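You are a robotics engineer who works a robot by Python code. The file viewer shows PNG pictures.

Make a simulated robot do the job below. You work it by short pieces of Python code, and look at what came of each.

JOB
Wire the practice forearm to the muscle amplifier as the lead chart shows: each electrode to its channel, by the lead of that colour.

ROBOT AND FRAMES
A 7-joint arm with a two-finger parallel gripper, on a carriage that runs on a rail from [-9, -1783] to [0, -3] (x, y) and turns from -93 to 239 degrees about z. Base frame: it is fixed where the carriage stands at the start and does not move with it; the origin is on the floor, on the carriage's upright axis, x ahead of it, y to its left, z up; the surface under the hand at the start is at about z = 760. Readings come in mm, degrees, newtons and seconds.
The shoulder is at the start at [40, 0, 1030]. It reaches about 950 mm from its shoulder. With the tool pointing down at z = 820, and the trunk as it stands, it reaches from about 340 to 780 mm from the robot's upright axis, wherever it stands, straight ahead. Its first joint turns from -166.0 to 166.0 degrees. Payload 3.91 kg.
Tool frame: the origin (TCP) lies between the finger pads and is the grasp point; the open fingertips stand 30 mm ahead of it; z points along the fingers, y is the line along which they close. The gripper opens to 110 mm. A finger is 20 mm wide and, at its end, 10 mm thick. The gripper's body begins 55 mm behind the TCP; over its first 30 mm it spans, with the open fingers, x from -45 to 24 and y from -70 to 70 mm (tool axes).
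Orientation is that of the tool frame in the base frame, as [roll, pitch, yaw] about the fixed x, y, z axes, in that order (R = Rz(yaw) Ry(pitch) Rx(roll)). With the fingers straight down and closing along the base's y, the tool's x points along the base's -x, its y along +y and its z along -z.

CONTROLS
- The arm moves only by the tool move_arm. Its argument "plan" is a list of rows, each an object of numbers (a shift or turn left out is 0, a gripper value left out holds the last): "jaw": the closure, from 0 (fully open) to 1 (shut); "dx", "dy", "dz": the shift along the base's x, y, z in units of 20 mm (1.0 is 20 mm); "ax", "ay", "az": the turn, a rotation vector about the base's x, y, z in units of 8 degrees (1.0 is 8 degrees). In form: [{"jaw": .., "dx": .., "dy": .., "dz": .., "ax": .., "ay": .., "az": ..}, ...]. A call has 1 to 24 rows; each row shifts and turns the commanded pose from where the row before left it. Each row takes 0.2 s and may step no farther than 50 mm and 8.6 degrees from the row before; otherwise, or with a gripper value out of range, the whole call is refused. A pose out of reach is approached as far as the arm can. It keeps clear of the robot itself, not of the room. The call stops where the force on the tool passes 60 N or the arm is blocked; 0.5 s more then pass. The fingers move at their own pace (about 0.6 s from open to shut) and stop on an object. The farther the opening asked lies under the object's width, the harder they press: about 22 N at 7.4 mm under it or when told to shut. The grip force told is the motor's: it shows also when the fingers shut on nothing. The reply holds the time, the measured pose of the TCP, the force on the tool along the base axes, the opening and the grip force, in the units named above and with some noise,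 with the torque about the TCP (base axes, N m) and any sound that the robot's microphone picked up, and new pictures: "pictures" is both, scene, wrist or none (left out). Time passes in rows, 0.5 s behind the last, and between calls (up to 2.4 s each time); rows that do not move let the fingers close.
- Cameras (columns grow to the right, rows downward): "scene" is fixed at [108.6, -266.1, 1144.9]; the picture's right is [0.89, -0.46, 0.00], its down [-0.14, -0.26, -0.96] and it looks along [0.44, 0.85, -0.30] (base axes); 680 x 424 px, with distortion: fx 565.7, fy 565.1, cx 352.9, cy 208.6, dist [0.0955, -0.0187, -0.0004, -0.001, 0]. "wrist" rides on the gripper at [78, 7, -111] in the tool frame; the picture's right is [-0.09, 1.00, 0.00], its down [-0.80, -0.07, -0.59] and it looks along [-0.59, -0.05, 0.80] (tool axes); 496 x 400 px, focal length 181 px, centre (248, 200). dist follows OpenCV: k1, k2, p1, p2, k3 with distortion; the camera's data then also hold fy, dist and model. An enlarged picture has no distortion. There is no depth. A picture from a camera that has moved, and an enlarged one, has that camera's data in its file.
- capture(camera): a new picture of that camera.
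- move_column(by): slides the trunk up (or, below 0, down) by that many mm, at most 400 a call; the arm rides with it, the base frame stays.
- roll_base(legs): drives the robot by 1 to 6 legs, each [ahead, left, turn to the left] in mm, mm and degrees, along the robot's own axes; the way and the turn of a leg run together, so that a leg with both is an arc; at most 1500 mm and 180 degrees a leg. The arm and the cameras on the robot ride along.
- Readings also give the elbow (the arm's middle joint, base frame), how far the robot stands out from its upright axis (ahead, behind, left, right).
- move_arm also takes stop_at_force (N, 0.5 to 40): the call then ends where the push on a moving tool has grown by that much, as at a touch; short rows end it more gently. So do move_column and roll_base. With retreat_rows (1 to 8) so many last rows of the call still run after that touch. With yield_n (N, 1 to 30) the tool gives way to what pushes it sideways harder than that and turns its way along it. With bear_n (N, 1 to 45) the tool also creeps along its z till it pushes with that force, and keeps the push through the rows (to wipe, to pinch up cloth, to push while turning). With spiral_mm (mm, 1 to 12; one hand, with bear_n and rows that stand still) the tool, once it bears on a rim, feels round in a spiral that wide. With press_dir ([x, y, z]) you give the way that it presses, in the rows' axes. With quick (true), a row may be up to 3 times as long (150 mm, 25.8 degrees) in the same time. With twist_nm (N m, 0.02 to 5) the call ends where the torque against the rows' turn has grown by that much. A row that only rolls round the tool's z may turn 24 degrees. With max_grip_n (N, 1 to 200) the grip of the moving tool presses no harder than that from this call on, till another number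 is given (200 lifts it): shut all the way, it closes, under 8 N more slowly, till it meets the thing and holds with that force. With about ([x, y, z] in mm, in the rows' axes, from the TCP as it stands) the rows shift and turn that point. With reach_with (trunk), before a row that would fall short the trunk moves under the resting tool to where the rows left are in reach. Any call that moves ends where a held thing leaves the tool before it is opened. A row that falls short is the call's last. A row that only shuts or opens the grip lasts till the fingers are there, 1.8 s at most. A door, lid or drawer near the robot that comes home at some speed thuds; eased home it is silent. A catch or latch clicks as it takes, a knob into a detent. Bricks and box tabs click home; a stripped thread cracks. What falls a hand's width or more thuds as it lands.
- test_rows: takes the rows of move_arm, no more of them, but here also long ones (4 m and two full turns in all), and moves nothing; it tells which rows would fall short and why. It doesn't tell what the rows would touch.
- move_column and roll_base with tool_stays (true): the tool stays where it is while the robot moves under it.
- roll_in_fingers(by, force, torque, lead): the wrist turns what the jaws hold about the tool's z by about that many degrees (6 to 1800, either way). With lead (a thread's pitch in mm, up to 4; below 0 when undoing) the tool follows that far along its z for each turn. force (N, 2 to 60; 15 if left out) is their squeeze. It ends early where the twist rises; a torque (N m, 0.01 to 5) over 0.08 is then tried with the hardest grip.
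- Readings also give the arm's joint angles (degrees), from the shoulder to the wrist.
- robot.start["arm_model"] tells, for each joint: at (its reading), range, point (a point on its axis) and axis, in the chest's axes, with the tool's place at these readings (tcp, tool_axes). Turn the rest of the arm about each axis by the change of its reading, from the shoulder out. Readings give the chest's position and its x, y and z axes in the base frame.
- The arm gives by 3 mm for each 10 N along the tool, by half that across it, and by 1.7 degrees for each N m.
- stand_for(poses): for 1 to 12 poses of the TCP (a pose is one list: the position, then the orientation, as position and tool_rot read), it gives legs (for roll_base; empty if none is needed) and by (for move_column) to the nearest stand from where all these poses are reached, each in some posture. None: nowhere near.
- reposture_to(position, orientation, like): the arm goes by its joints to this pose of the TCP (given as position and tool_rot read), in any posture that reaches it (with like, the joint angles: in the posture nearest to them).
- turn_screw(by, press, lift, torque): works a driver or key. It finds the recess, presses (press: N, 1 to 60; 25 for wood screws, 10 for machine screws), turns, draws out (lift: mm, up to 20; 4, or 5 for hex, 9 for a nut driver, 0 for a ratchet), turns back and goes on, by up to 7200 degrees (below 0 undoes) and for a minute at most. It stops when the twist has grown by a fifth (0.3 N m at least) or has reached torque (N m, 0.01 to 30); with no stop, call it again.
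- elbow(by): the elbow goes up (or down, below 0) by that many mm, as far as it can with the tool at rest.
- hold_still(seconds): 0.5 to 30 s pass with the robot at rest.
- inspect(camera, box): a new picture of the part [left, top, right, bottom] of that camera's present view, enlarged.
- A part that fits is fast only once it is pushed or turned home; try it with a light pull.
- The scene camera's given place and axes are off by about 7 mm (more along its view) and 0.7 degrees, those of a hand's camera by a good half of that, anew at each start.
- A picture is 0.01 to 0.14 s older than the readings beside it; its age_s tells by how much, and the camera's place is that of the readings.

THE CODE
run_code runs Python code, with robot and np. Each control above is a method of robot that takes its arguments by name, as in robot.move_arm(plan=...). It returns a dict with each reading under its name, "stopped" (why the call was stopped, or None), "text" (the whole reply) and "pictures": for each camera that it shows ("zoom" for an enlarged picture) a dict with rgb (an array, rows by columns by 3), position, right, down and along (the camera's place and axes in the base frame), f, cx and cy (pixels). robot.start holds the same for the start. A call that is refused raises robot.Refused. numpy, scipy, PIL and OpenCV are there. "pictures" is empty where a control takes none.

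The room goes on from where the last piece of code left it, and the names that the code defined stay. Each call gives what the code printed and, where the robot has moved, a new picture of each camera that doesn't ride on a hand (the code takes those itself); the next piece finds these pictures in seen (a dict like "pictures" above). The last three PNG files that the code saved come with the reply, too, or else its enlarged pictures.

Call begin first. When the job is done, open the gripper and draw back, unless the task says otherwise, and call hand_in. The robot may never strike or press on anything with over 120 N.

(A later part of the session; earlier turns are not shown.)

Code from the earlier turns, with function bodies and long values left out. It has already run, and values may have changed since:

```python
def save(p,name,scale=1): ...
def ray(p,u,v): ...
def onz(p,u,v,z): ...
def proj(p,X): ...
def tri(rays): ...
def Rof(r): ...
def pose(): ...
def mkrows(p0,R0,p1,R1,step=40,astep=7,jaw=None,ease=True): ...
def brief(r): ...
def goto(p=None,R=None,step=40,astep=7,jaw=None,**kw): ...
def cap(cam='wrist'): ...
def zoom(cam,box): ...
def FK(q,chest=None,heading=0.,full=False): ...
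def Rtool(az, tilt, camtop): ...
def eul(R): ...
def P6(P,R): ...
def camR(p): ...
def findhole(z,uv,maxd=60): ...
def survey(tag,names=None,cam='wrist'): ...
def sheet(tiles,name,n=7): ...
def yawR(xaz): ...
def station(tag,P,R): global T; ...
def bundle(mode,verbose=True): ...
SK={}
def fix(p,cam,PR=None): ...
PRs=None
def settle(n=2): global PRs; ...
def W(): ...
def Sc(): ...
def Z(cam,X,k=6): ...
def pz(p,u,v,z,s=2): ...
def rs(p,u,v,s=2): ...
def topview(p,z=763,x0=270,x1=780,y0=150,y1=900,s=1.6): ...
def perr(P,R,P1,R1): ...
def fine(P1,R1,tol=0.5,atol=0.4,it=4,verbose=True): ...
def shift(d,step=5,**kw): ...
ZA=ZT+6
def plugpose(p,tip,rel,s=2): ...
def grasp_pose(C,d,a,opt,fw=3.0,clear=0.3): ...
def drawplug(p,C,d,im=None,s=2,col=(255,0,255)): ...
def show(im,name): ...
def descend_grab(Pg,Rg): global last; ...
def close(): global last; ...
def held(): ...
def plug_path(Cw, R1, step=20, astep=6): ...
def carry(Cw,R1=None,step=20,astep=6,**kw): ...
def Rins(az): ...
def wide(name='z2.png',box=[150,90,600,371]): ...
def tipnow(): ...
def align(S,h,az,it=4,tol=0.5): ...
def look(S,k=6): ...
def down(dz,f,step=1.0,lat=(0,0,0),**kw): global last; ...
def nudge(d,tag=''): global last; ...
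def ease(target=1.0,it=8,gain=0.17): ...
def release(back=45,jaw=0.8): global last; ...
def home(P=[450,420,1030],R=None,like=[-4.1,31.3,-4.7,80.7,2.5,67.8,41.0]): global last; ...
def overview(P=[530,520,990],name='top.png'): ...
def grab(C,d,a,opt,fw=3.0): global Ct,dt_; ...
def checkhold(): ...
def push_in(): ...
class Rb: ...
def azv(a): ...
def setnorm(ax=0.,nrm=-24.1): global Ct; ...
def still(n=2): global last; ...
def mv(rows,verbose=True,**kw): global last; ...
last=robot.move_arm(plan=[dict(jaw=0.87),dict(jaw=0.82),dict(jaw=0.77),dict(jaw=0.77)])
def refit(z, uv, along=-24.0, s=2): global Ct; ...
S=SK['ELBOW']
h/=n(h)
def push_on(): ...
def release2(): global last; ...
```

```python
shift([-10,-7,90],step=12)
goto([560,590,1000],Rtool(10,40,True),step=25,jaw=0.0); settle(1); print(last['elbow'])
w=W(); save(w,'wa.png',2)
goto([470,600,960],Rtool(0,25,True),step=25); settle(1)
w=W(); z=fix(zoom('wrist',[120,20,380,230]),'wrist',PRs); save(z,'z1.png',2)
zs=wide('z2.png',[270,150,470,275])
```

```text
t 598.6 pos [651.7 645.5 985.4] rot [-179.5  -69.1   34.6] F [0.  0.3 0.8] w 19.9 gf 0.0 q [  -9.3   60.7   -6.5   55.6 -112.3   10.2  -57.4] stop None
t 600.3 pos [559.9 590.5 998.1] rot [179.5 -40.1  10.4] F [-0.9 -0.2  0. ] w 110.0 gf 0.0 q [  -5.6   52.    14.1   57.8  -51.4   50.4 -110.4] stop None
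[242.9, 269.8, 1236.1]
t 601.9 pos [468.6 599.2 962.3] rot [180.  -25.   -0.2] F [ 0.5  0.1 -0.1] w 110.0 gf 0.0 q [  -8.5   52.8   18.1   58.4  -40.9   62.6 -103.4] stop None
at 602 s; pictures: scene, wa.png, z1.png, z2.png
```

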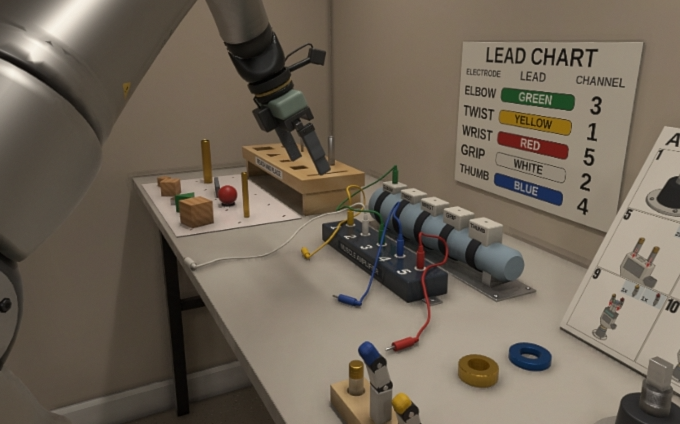

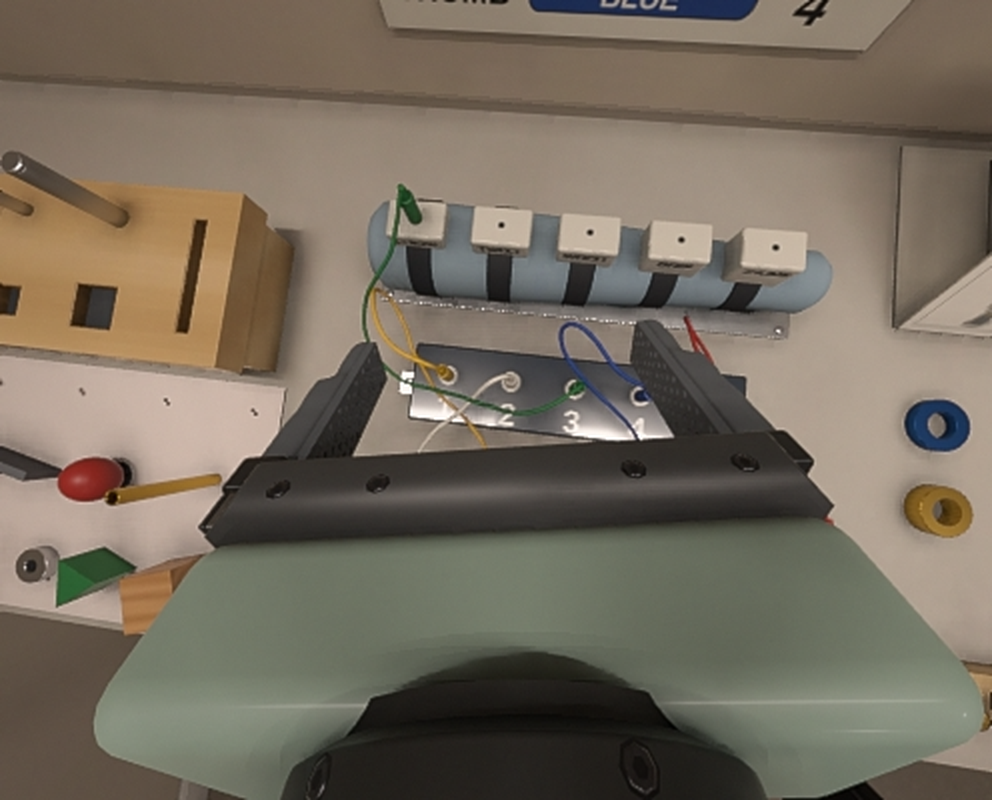

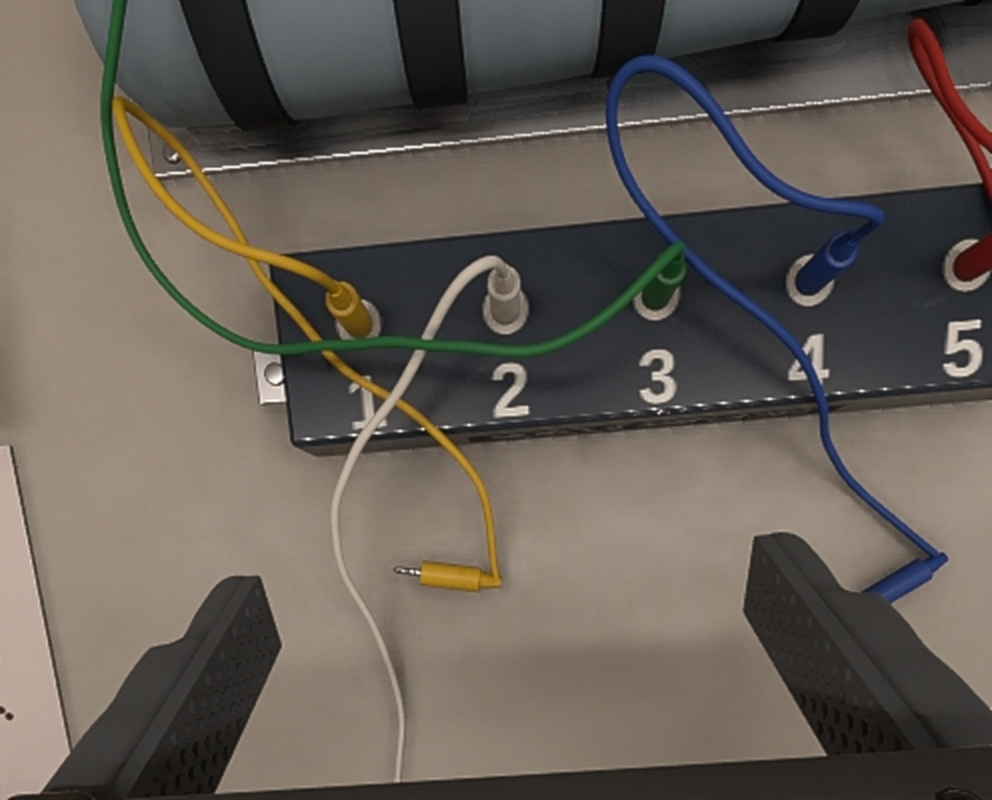

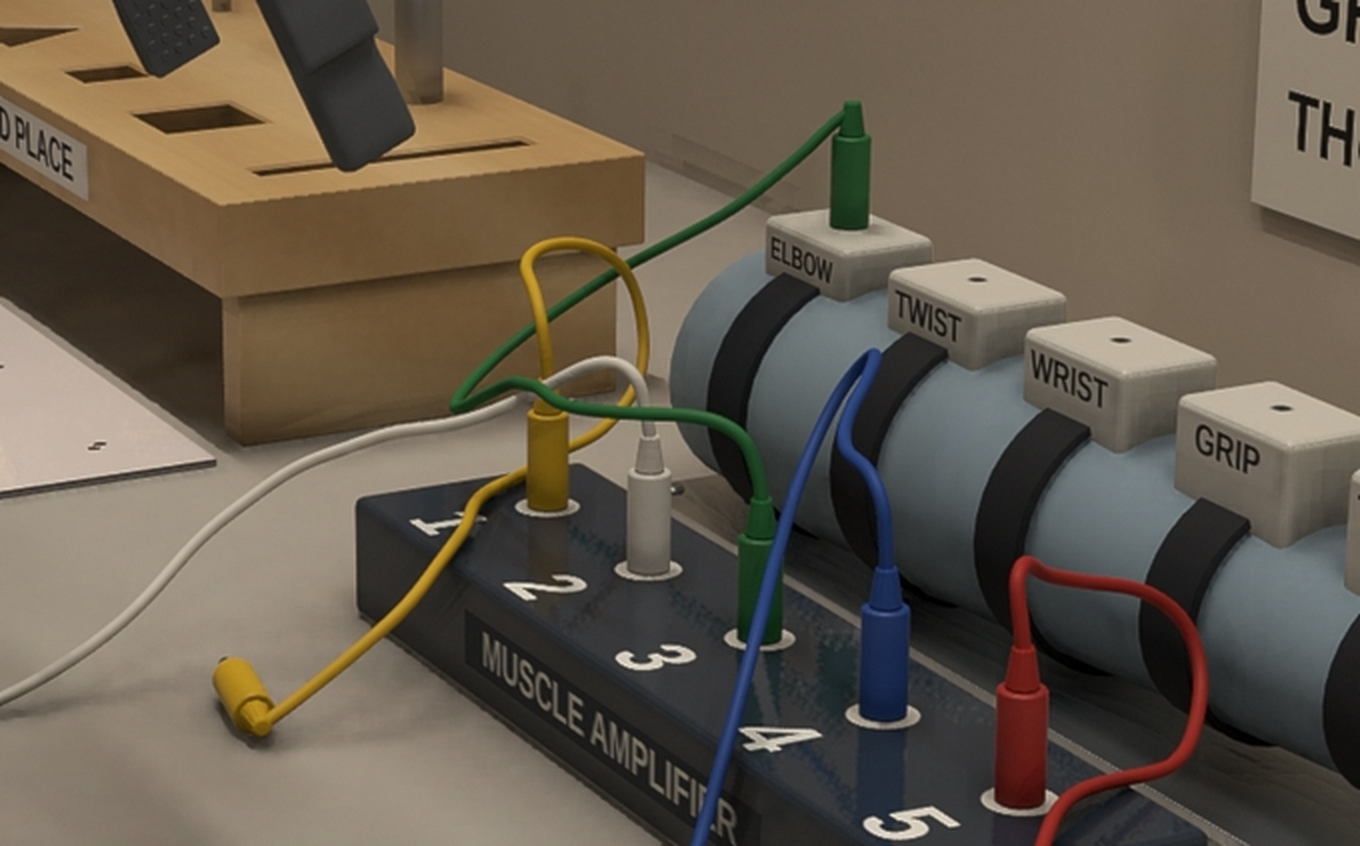

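```python
sc=Sc(); C=onz(sc,191,263,ZA); print(C); d=azv(85)
goto([380,620,980],yawR(300),jaw=0.79)
Pg,Rg=grasp_pose(C,d,35,2,fw=2)
goto(Pg+[0,0,110],Rg); goto(Pg+[0,0,35],Rg,step=15); settle(1); print(last['elbow'])
za=Z('wrist',C,4); show(drawplug(za,C,d),'z1.png'); zs=Z('scene',C,6); show(drawplug(zs,C,d),'z2.png')
```

```text
[287.21 674.08 766.2 ]
t 604.8 pos [381.2 622.  978.2] rot [-179.8   -0.1  -60. ] F [-0.9  0.2 -0.3] w 23.3 gf 0.1 q [-10.6  55.3  19.   47.9 -16.1  78.6 -53.7] stop None
t 606.9 pos [285.1 656.9 902.1] rot [179.7  35.  -95.1] F [0.4 0.1 0.4] w 23.3 gf 0.0 q [ -9.1  43.5  20.2  91.5  -0.8  14.2 -23. ] stop None
t 608.5 pos [288.  660.5 825.7] rot [179.8  35.1 -95.1] F [ 0.6  0.5 -0.2] w 23.3 gf 0.1 q [ -9.8  51.5  19.3  90.8  -2.    7.1 -24. ] stop None
[219.7, 282.3, 1240.0]
at 609 s; pictures: scene, z1.png, z2.png
```

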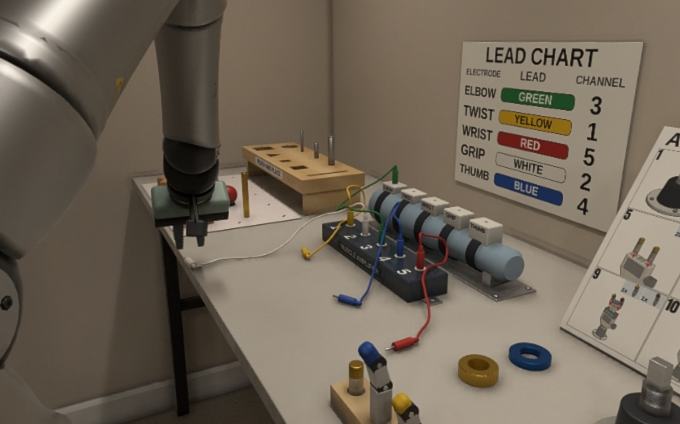

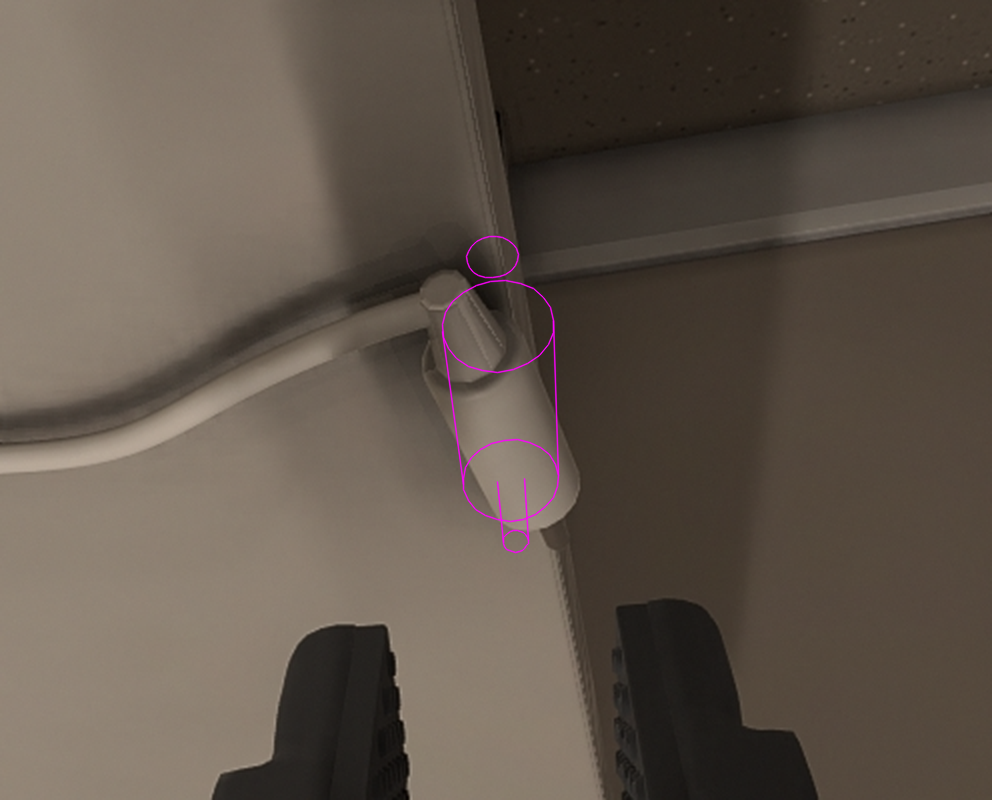

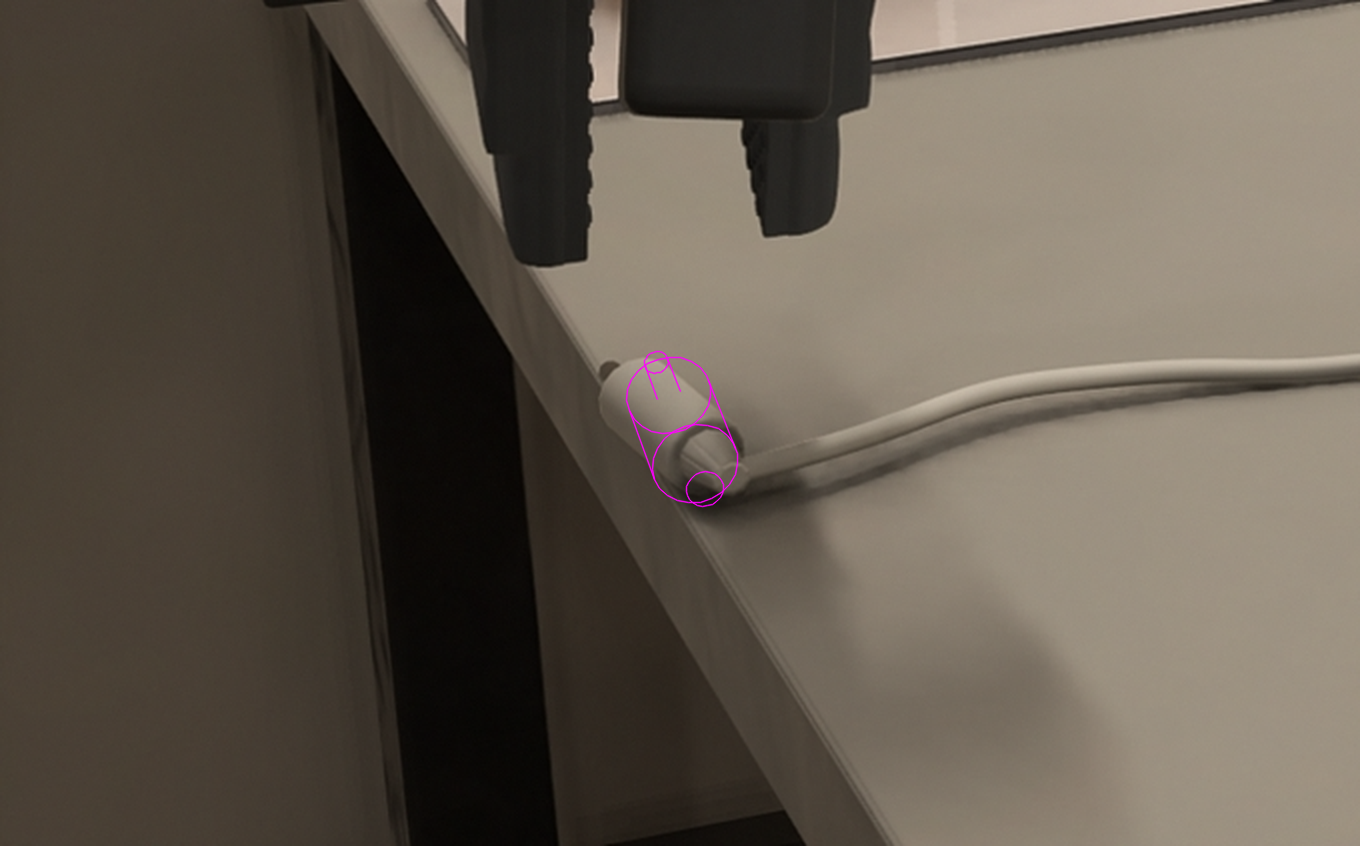

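```python
print(tri([rs(za,442,291),rs(zs,733,478)]),tri([rs(za,557,543),rs(zs,609,369)]))
C,d=plugpose(za,(557,543),(442,291)); print(C,d,np.degrees(np.arctan2(d[1],d[0])))
Pg,Rg=grasp_pose(C,d,35,2,fw=2)
goto(Pg+[0,0,18],Rg,step=8,astep=4); settle(1)
za=Z('wrist',C,5); show(drawplug(za,C,d),'z1.png'); zs=Z('scene',C,6); show(drawplug(zs,C,d),'z2.png')
```

```text
(array([290.76, 655.74, 764.63]), [0.42757509760157375, 0.42757509760149165]) (array([284.14, 707.92, 763.84]), [0.31823633689802017, 0.3182363368981085])
len 50.509668788933645
[287.81 676.88 766.2 ] [-0.13  0.99  0.  ] 97.66342862379287
t 610.3 pos [288.7 662.8 806.9] rot [-179.4   35.   -82.4] F [1.1 0.7 0.6] w 23.3 gf 0.1 q [ -1.4  57.6  29.8  87.   -8.6  12.  -35.9] stop None
at 611 s; pictures: scene, z1.png, z2.png
```

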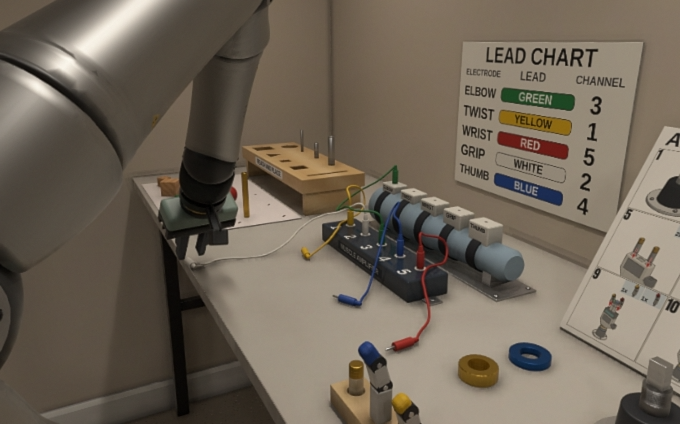

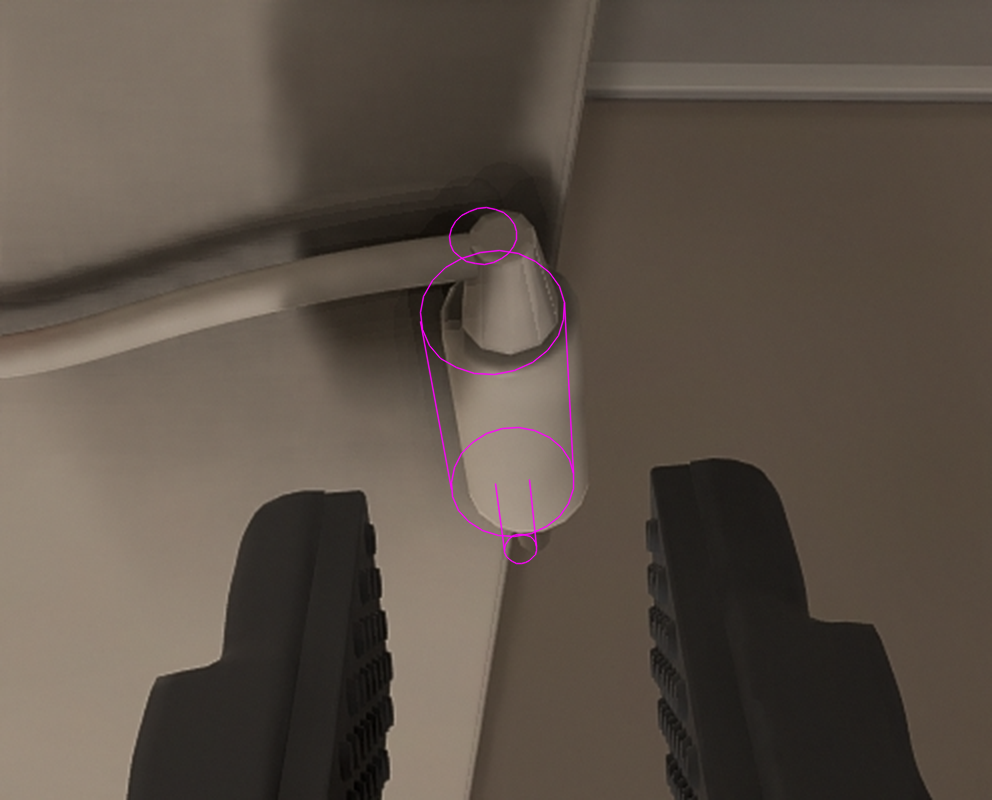

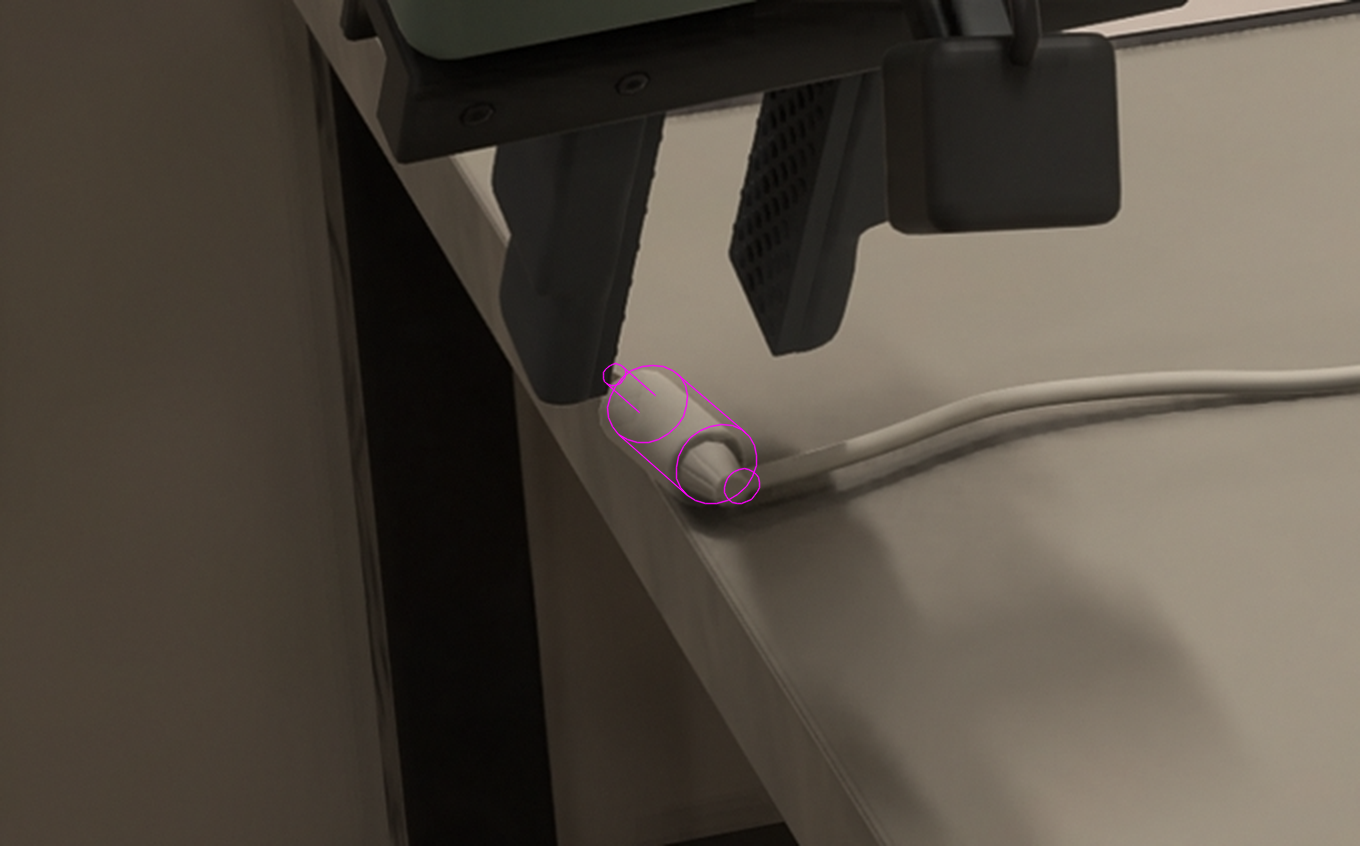

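```python
C=C+[-0.7,0,0]+0.5*d
grab(C,d,35,2,fw=2.0)
shift([25,-5,25],step=5); za,zs=checkhold()
```

```text
t 611.4 pos [288.5 662.4 807.3] rot [179.8  34.8 -82.3] F [-0.8  0.   0.6] w 23.3 gf 0.1 q [ -0.7  58.   30.7  86.7  -8.6  12.9 -36.5] stop None
t 612.2 pos [288.5 661.2 799. ] rot [-179.9   35.4  -82.3] F [0.4 0.2 0. ] w 23.3 gf 0.1 q [ -0.6  58.9  30.6  86.8  -8.9  11.6 -36.8] stop None
touch [ 1.33  0.1  -1.01] stopped in row 11: the force on the tool changed by as much as was asked; the commanded pose now lies on the row's line, as far along as the tool got
rest [ 1.33  0.1  -1.01] [-0.49, 0.38, 0.2] [ 0.13 -0.23 -0.21]
t 617.2 pos [290.4 662.4 789.8] rot [179.7  34.9 -82.3] F [ 0.1  0.8 -0.3] w 10.8 gf 19.5 q [ -0.8  60.   30.4  85.9  -9.   11.9 -36.9] stop None
plug in hand [ 0.96  1.17 28.11]
[-0.82  0.    0.57]
t 619.6 pos [315.9 657.3 816.6] rot [179.7  34.9 -82.3] F [-1.1  0.2 -0.7] w 10.8 gf 20.0 q [  2.3  58.5  32.4  84.4  -9.2  15.9 -38.4] stop None
at 620 s; pictures: scene, z1.png, z2.png
```

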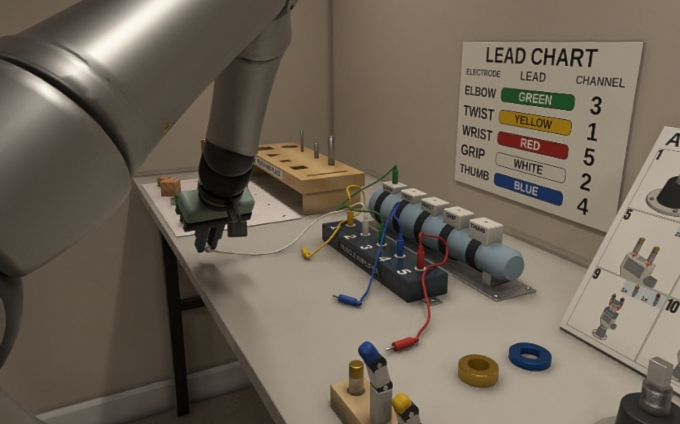

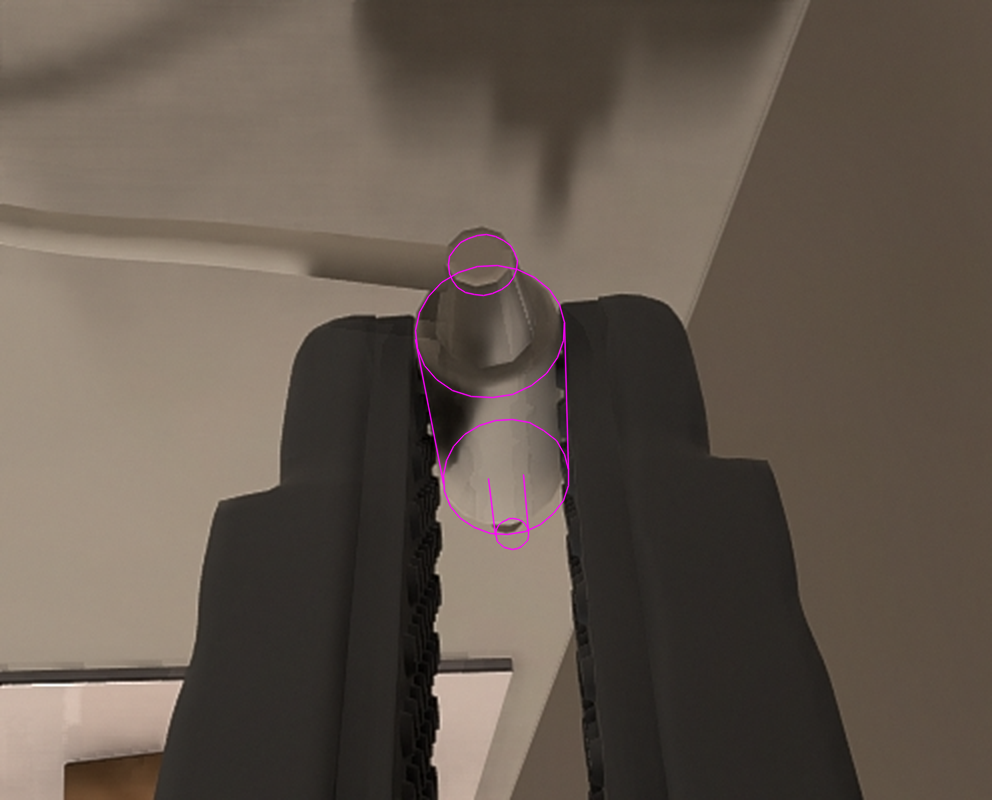

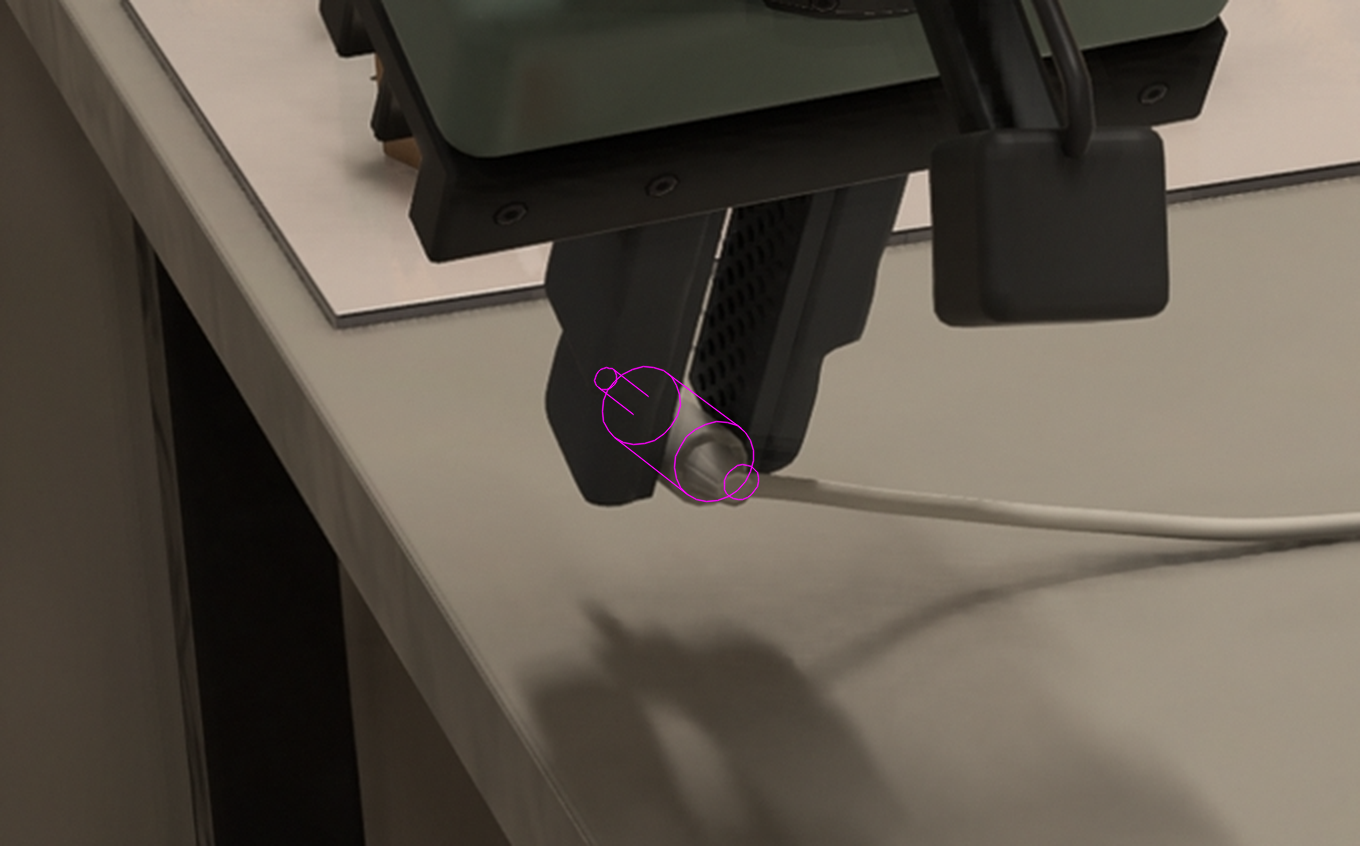

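```python
refit(za,(482,257))
S=SK['GRIP']
carry([385,600,890],yawR(-45),step=12); print(last['elbow'])
carry([480,530,985],Rtool(-5,30,True),step=12); print(last['elbow']); settle(1); wide('z1.png')
carry([600,500,1010],Rins(5),step=10); print(last['elbow']); settle(1); wide('z2.png'); za,zs=Z('wrist',held()[0],5),Z('scene',held()[0],6); show(drawplug(zs,*held()),'z3.png')
```

```text
refit [ 0.96  0.   28.11] -> [ 1.43  0.03 28.42] axial 15.087802974552542
t 623.1 pos [385.5 601.2 916.8] rot [-179.8    0.1  -45. ] F [-0.7  0.2 -0.2] w 10.9 gf 19.0 q [ -3.8  56.2  28.1  59.2 -24.6  69.5 -64.4] stop None
[254.3, 276.0, 1215.8]
t 626.2 pos [ 462.5  532.3 1008.9] rot [179.8 -30.   -4.9] F [0.2 0.2 0.1] w 10.9 gf 19.9 q [ -2.3  40.6  22.6  75.8 -48.8  61.4 -92.7] stop None
[220.4, 225.8, 1295.7]
t 629.6 pos [ 576.   497.  1025.6] rot [-179.7  -55.2    5. ] F [ 0.6  0.2 -0.6] w 10.9 gf 19.4 q [ -3.7  39.    8.   83.6 -78.5  40.6 -79.1] stop None
[215.2, 219.6, 1302.8]
at 630 s; pictures: scene, z1.png, z2.png, z3.png
```

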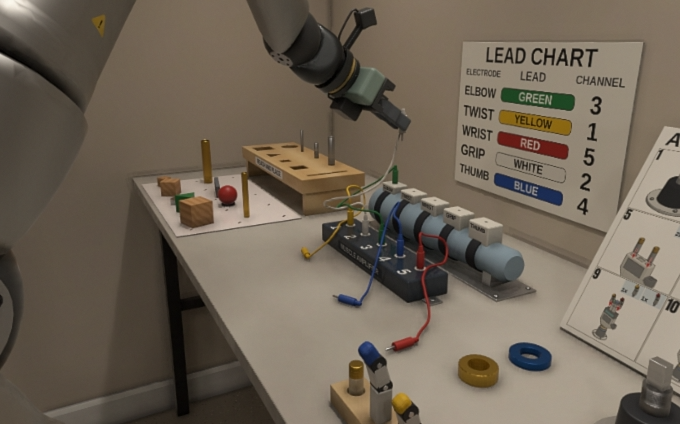

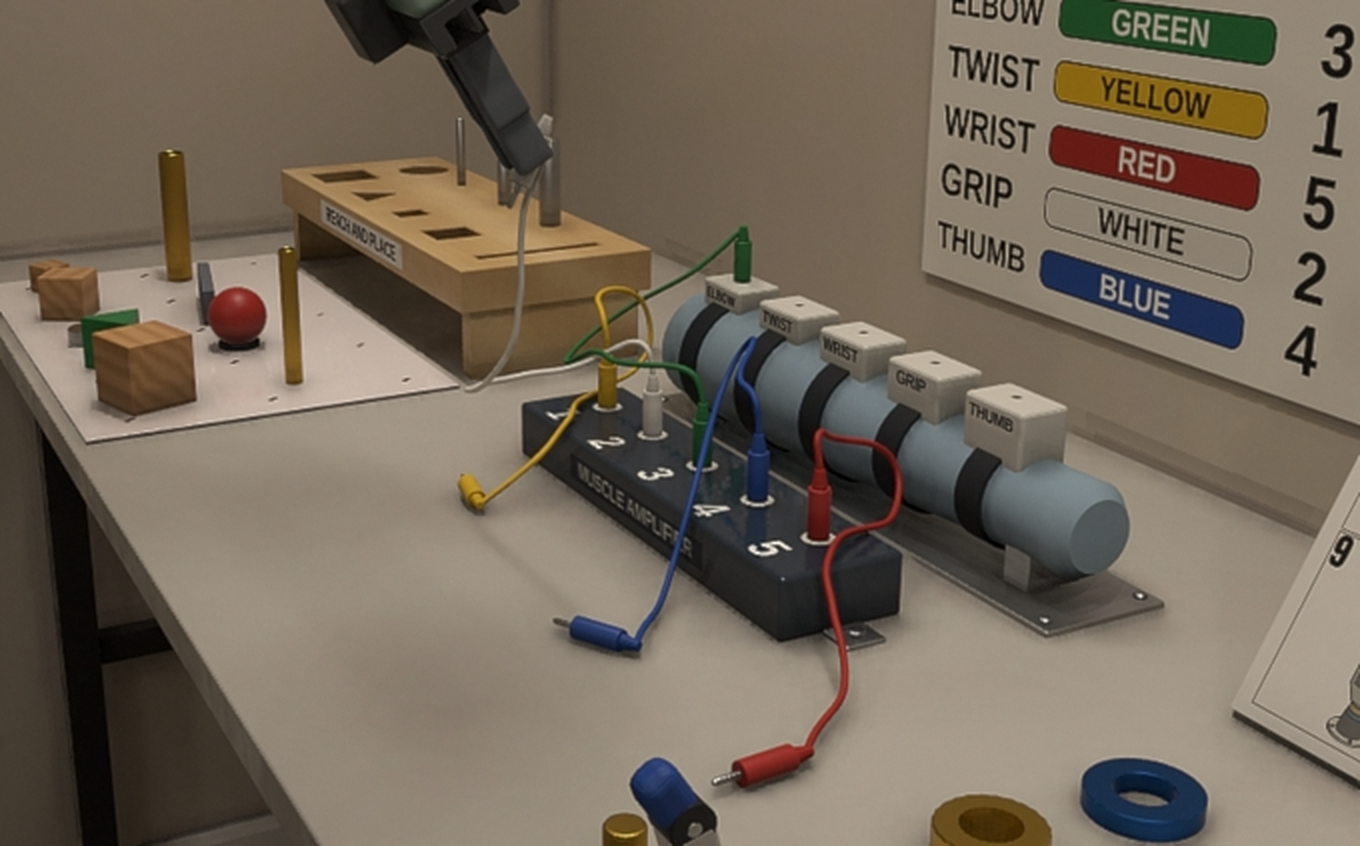

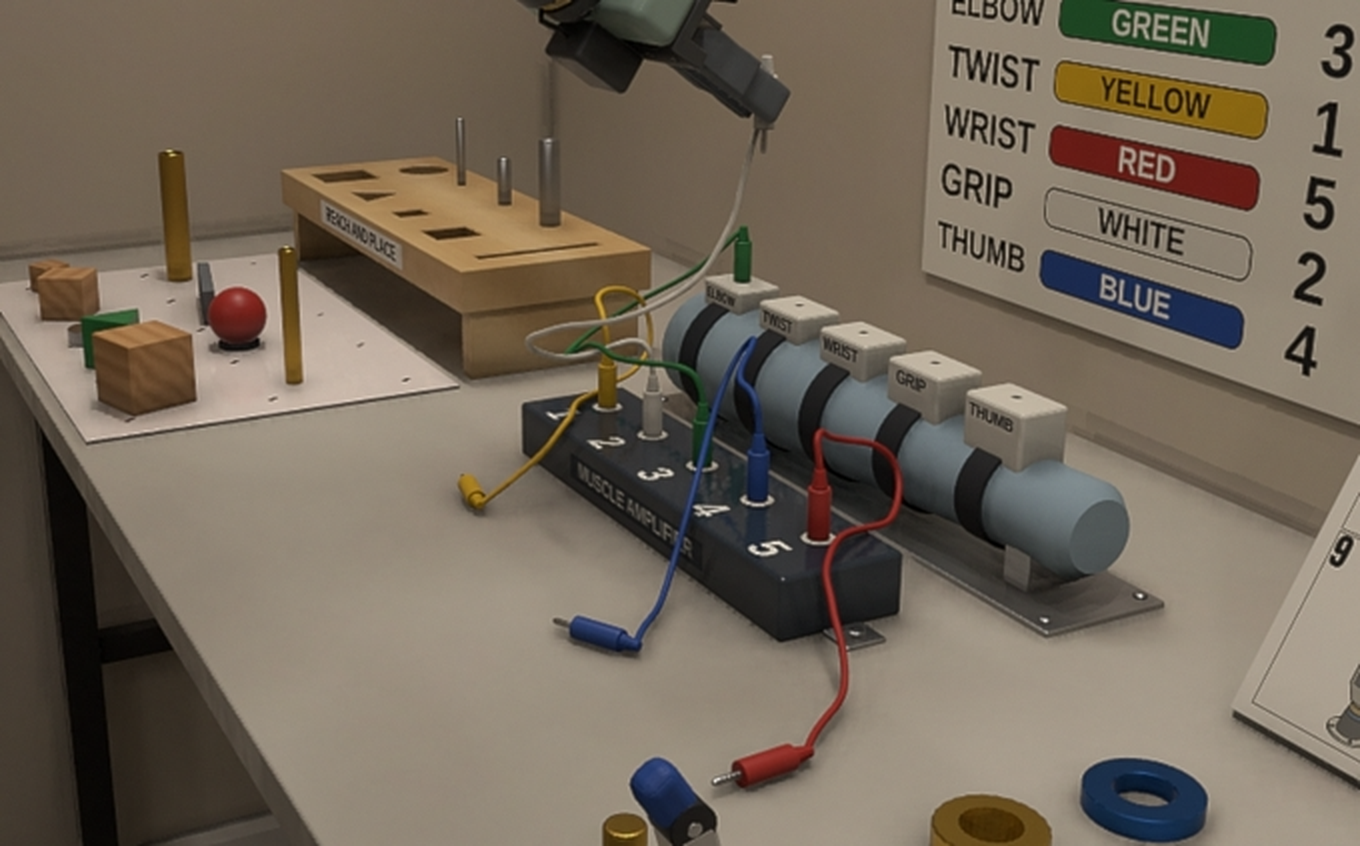

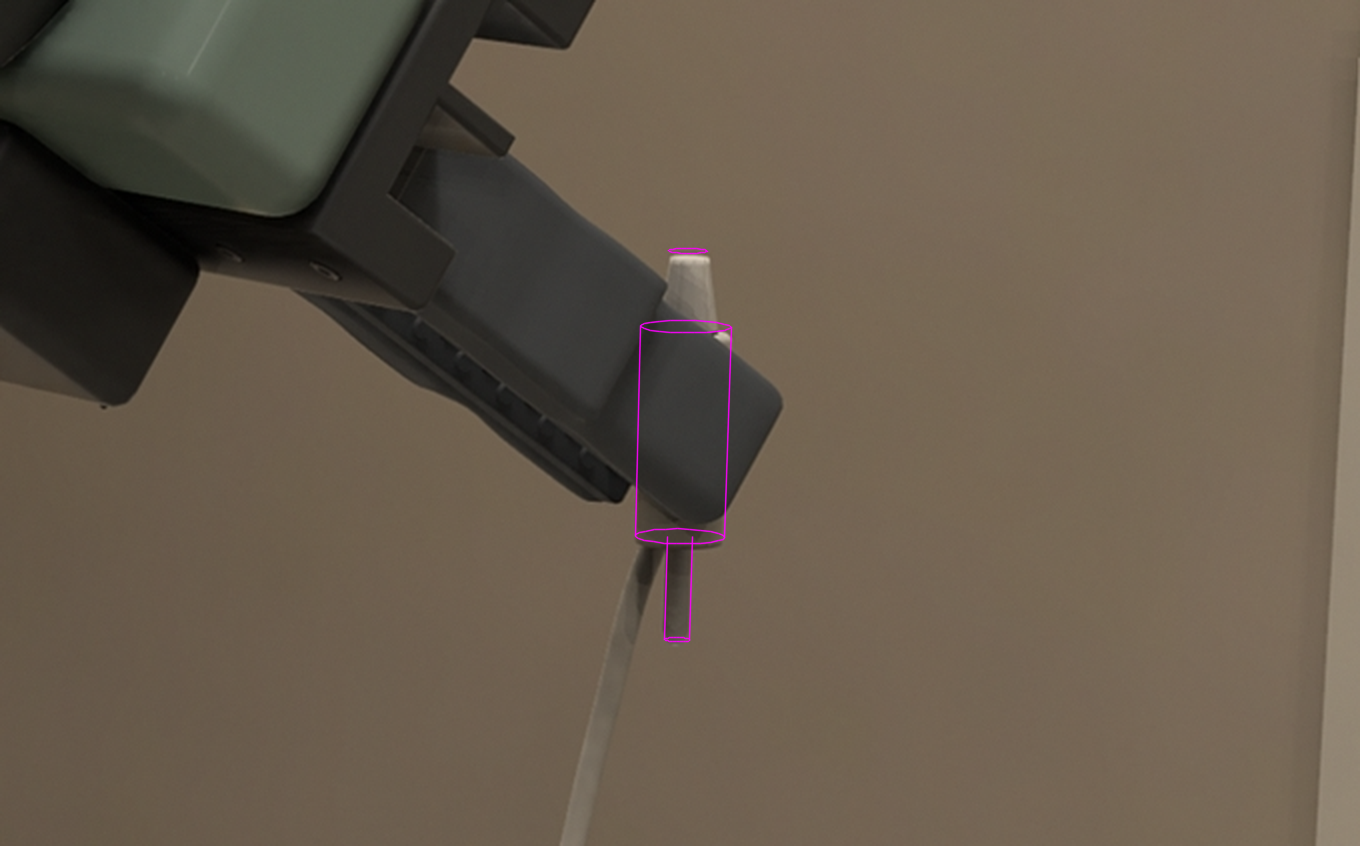

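```python
print(pose())
```

```text
(array([ 575.7,  497.3, 1025.6]), array([[ 0.57,  0.09,  0.82],
       [ 0.05, -1.  ,  0.07],
       [ 0.82, -0.  , -0.57]]))
at 630 s; pictures: none, as the robot has not moved
```

```python
settle(1); z=wide('z2.png'); save(W(),'wa.png',2); print(held(), S)
```

```text
(array([ 599.75,  499.47, 1010.55]), array([ 0.,  0., -1.])) [702.57 473.79 857.6 ]
at 631 s; pictures: scene, z2.png, wa.png
```

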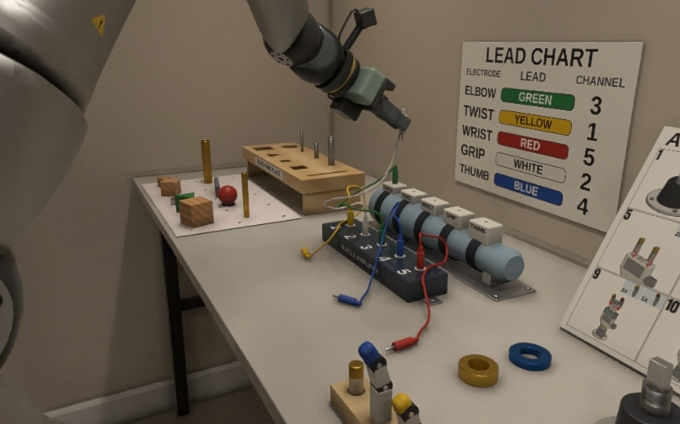

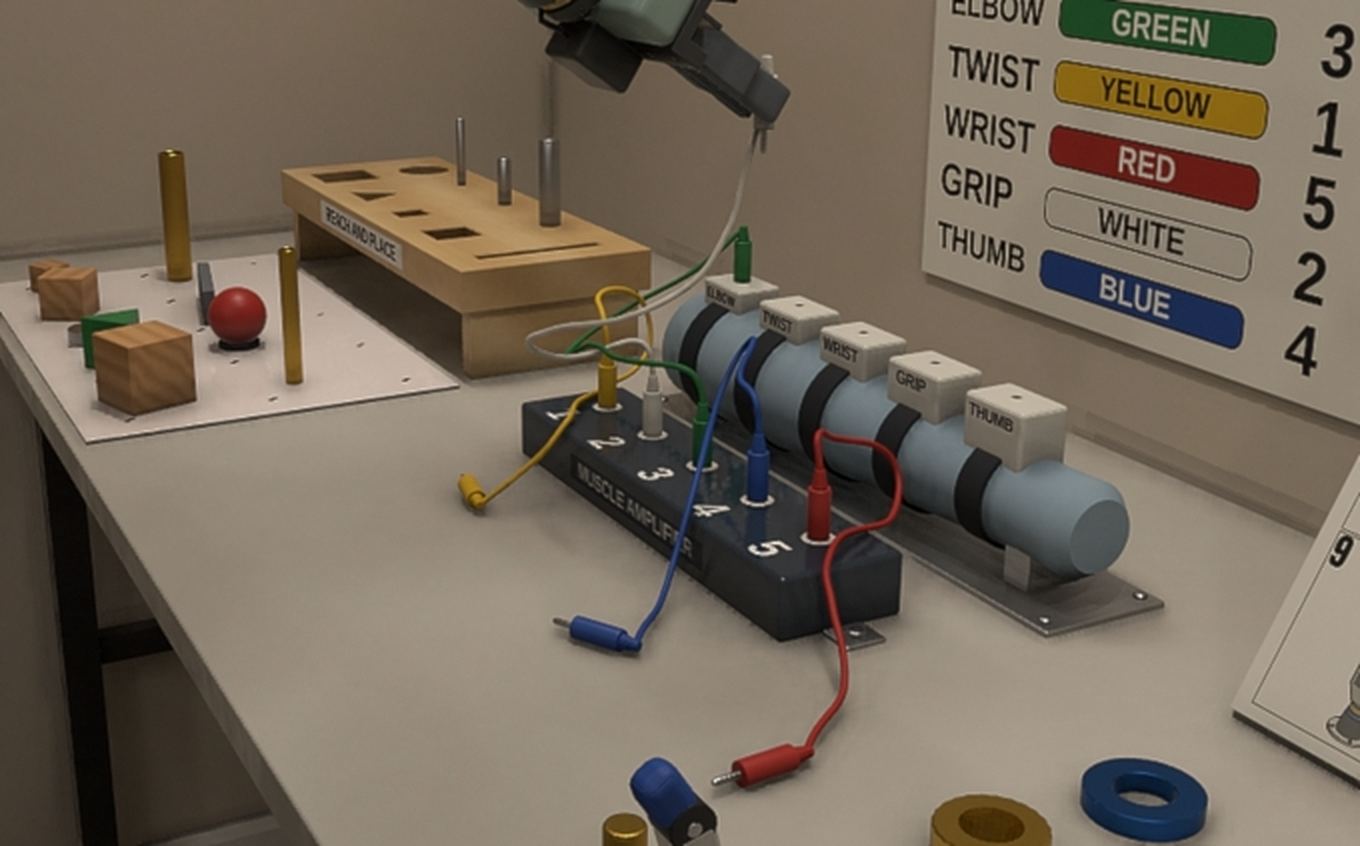

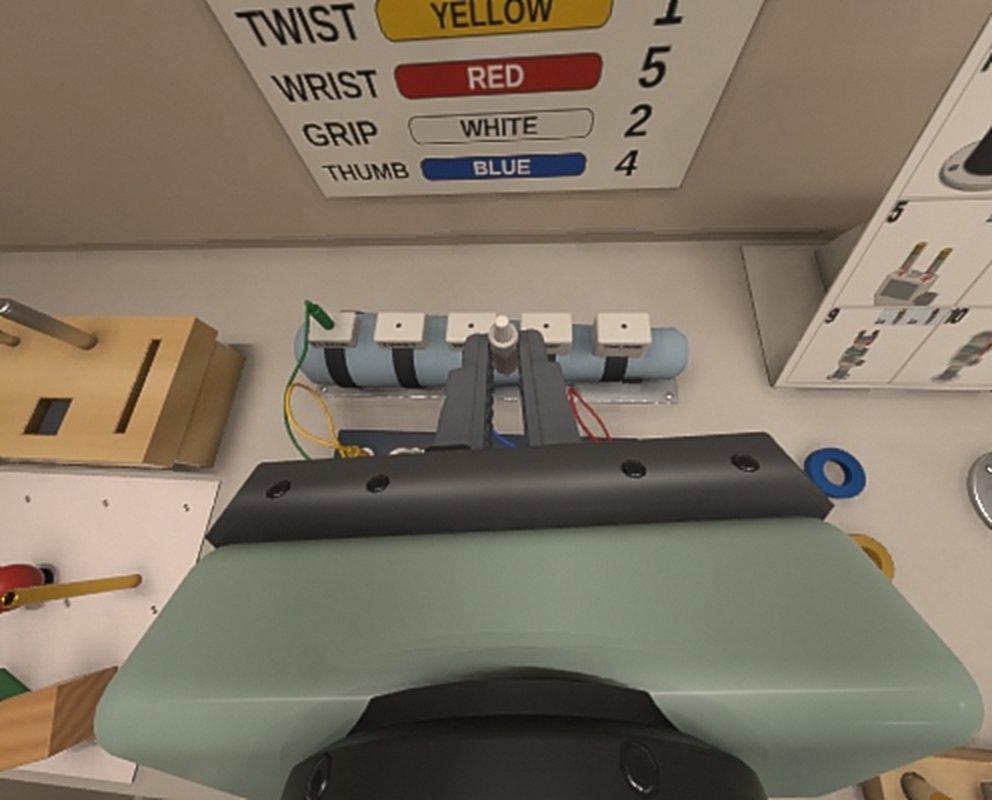

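```python
carry(S+[0,0,110],Rins(5),step=8,stop_at_force=5); settle(1); z=wide('z2.png'); save(W(),'wa.png',2); print(held(), last['mean force'])
```

```text
Traceback (most recent call last):
  File "code88", line 1, in <module>
    carry(S+[0,0,110],Rins(5),step=8,stop_at_force=5); settle(1); z=wide('z2.png'); save(W(),'wa.png',2); print(held(), last['mean force'])
    ~~~~~^^^^^^^^^^^^^^^^^^^^^^^^^^^^^^^^^^^^^^^^^^^^
  File "code22", line 12, in carry
    rows=plug_path(Cw,R1,step,astep)
  File "code22", line 5, in plug_path
    N=int(max(1,np.ceil(n(np.array(Cw)-C0)/step),np.ceil(np.degrees(n(rv))/astep))); rows=[];Pp,Rp=P0,R0
                        ~^^^^^^^^^^^^^^^^^
TypeError: 'str' object is not callable
at 631 s; pictures: none, as the robot has not moved
```

```python
n=np.linalg.norm
carry(S+[0,0,110],Rins(5),step=8,stop_at_force=5); settle(1); z=wide('z2.png'); save(W(),'wa.png',2); print(held(), last['mean force'])
```

```text
t 635.8 pos [679.4 471.2 982.5] rot [-179.9  -55.2    5. ] F [ 0.3 -0.2 -0.5] w 10.8 gf 18.8 q [  4.3  50.3   8.6  70.  -78.5  34.8 -86.4] stop None
(array([703.25, 473.47, 967.15]), array([ 0.,  0., -1.])) [-0.56, -0.08, -0.07]
at 636 s; pictures: scene, z2.png, wa.png
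```

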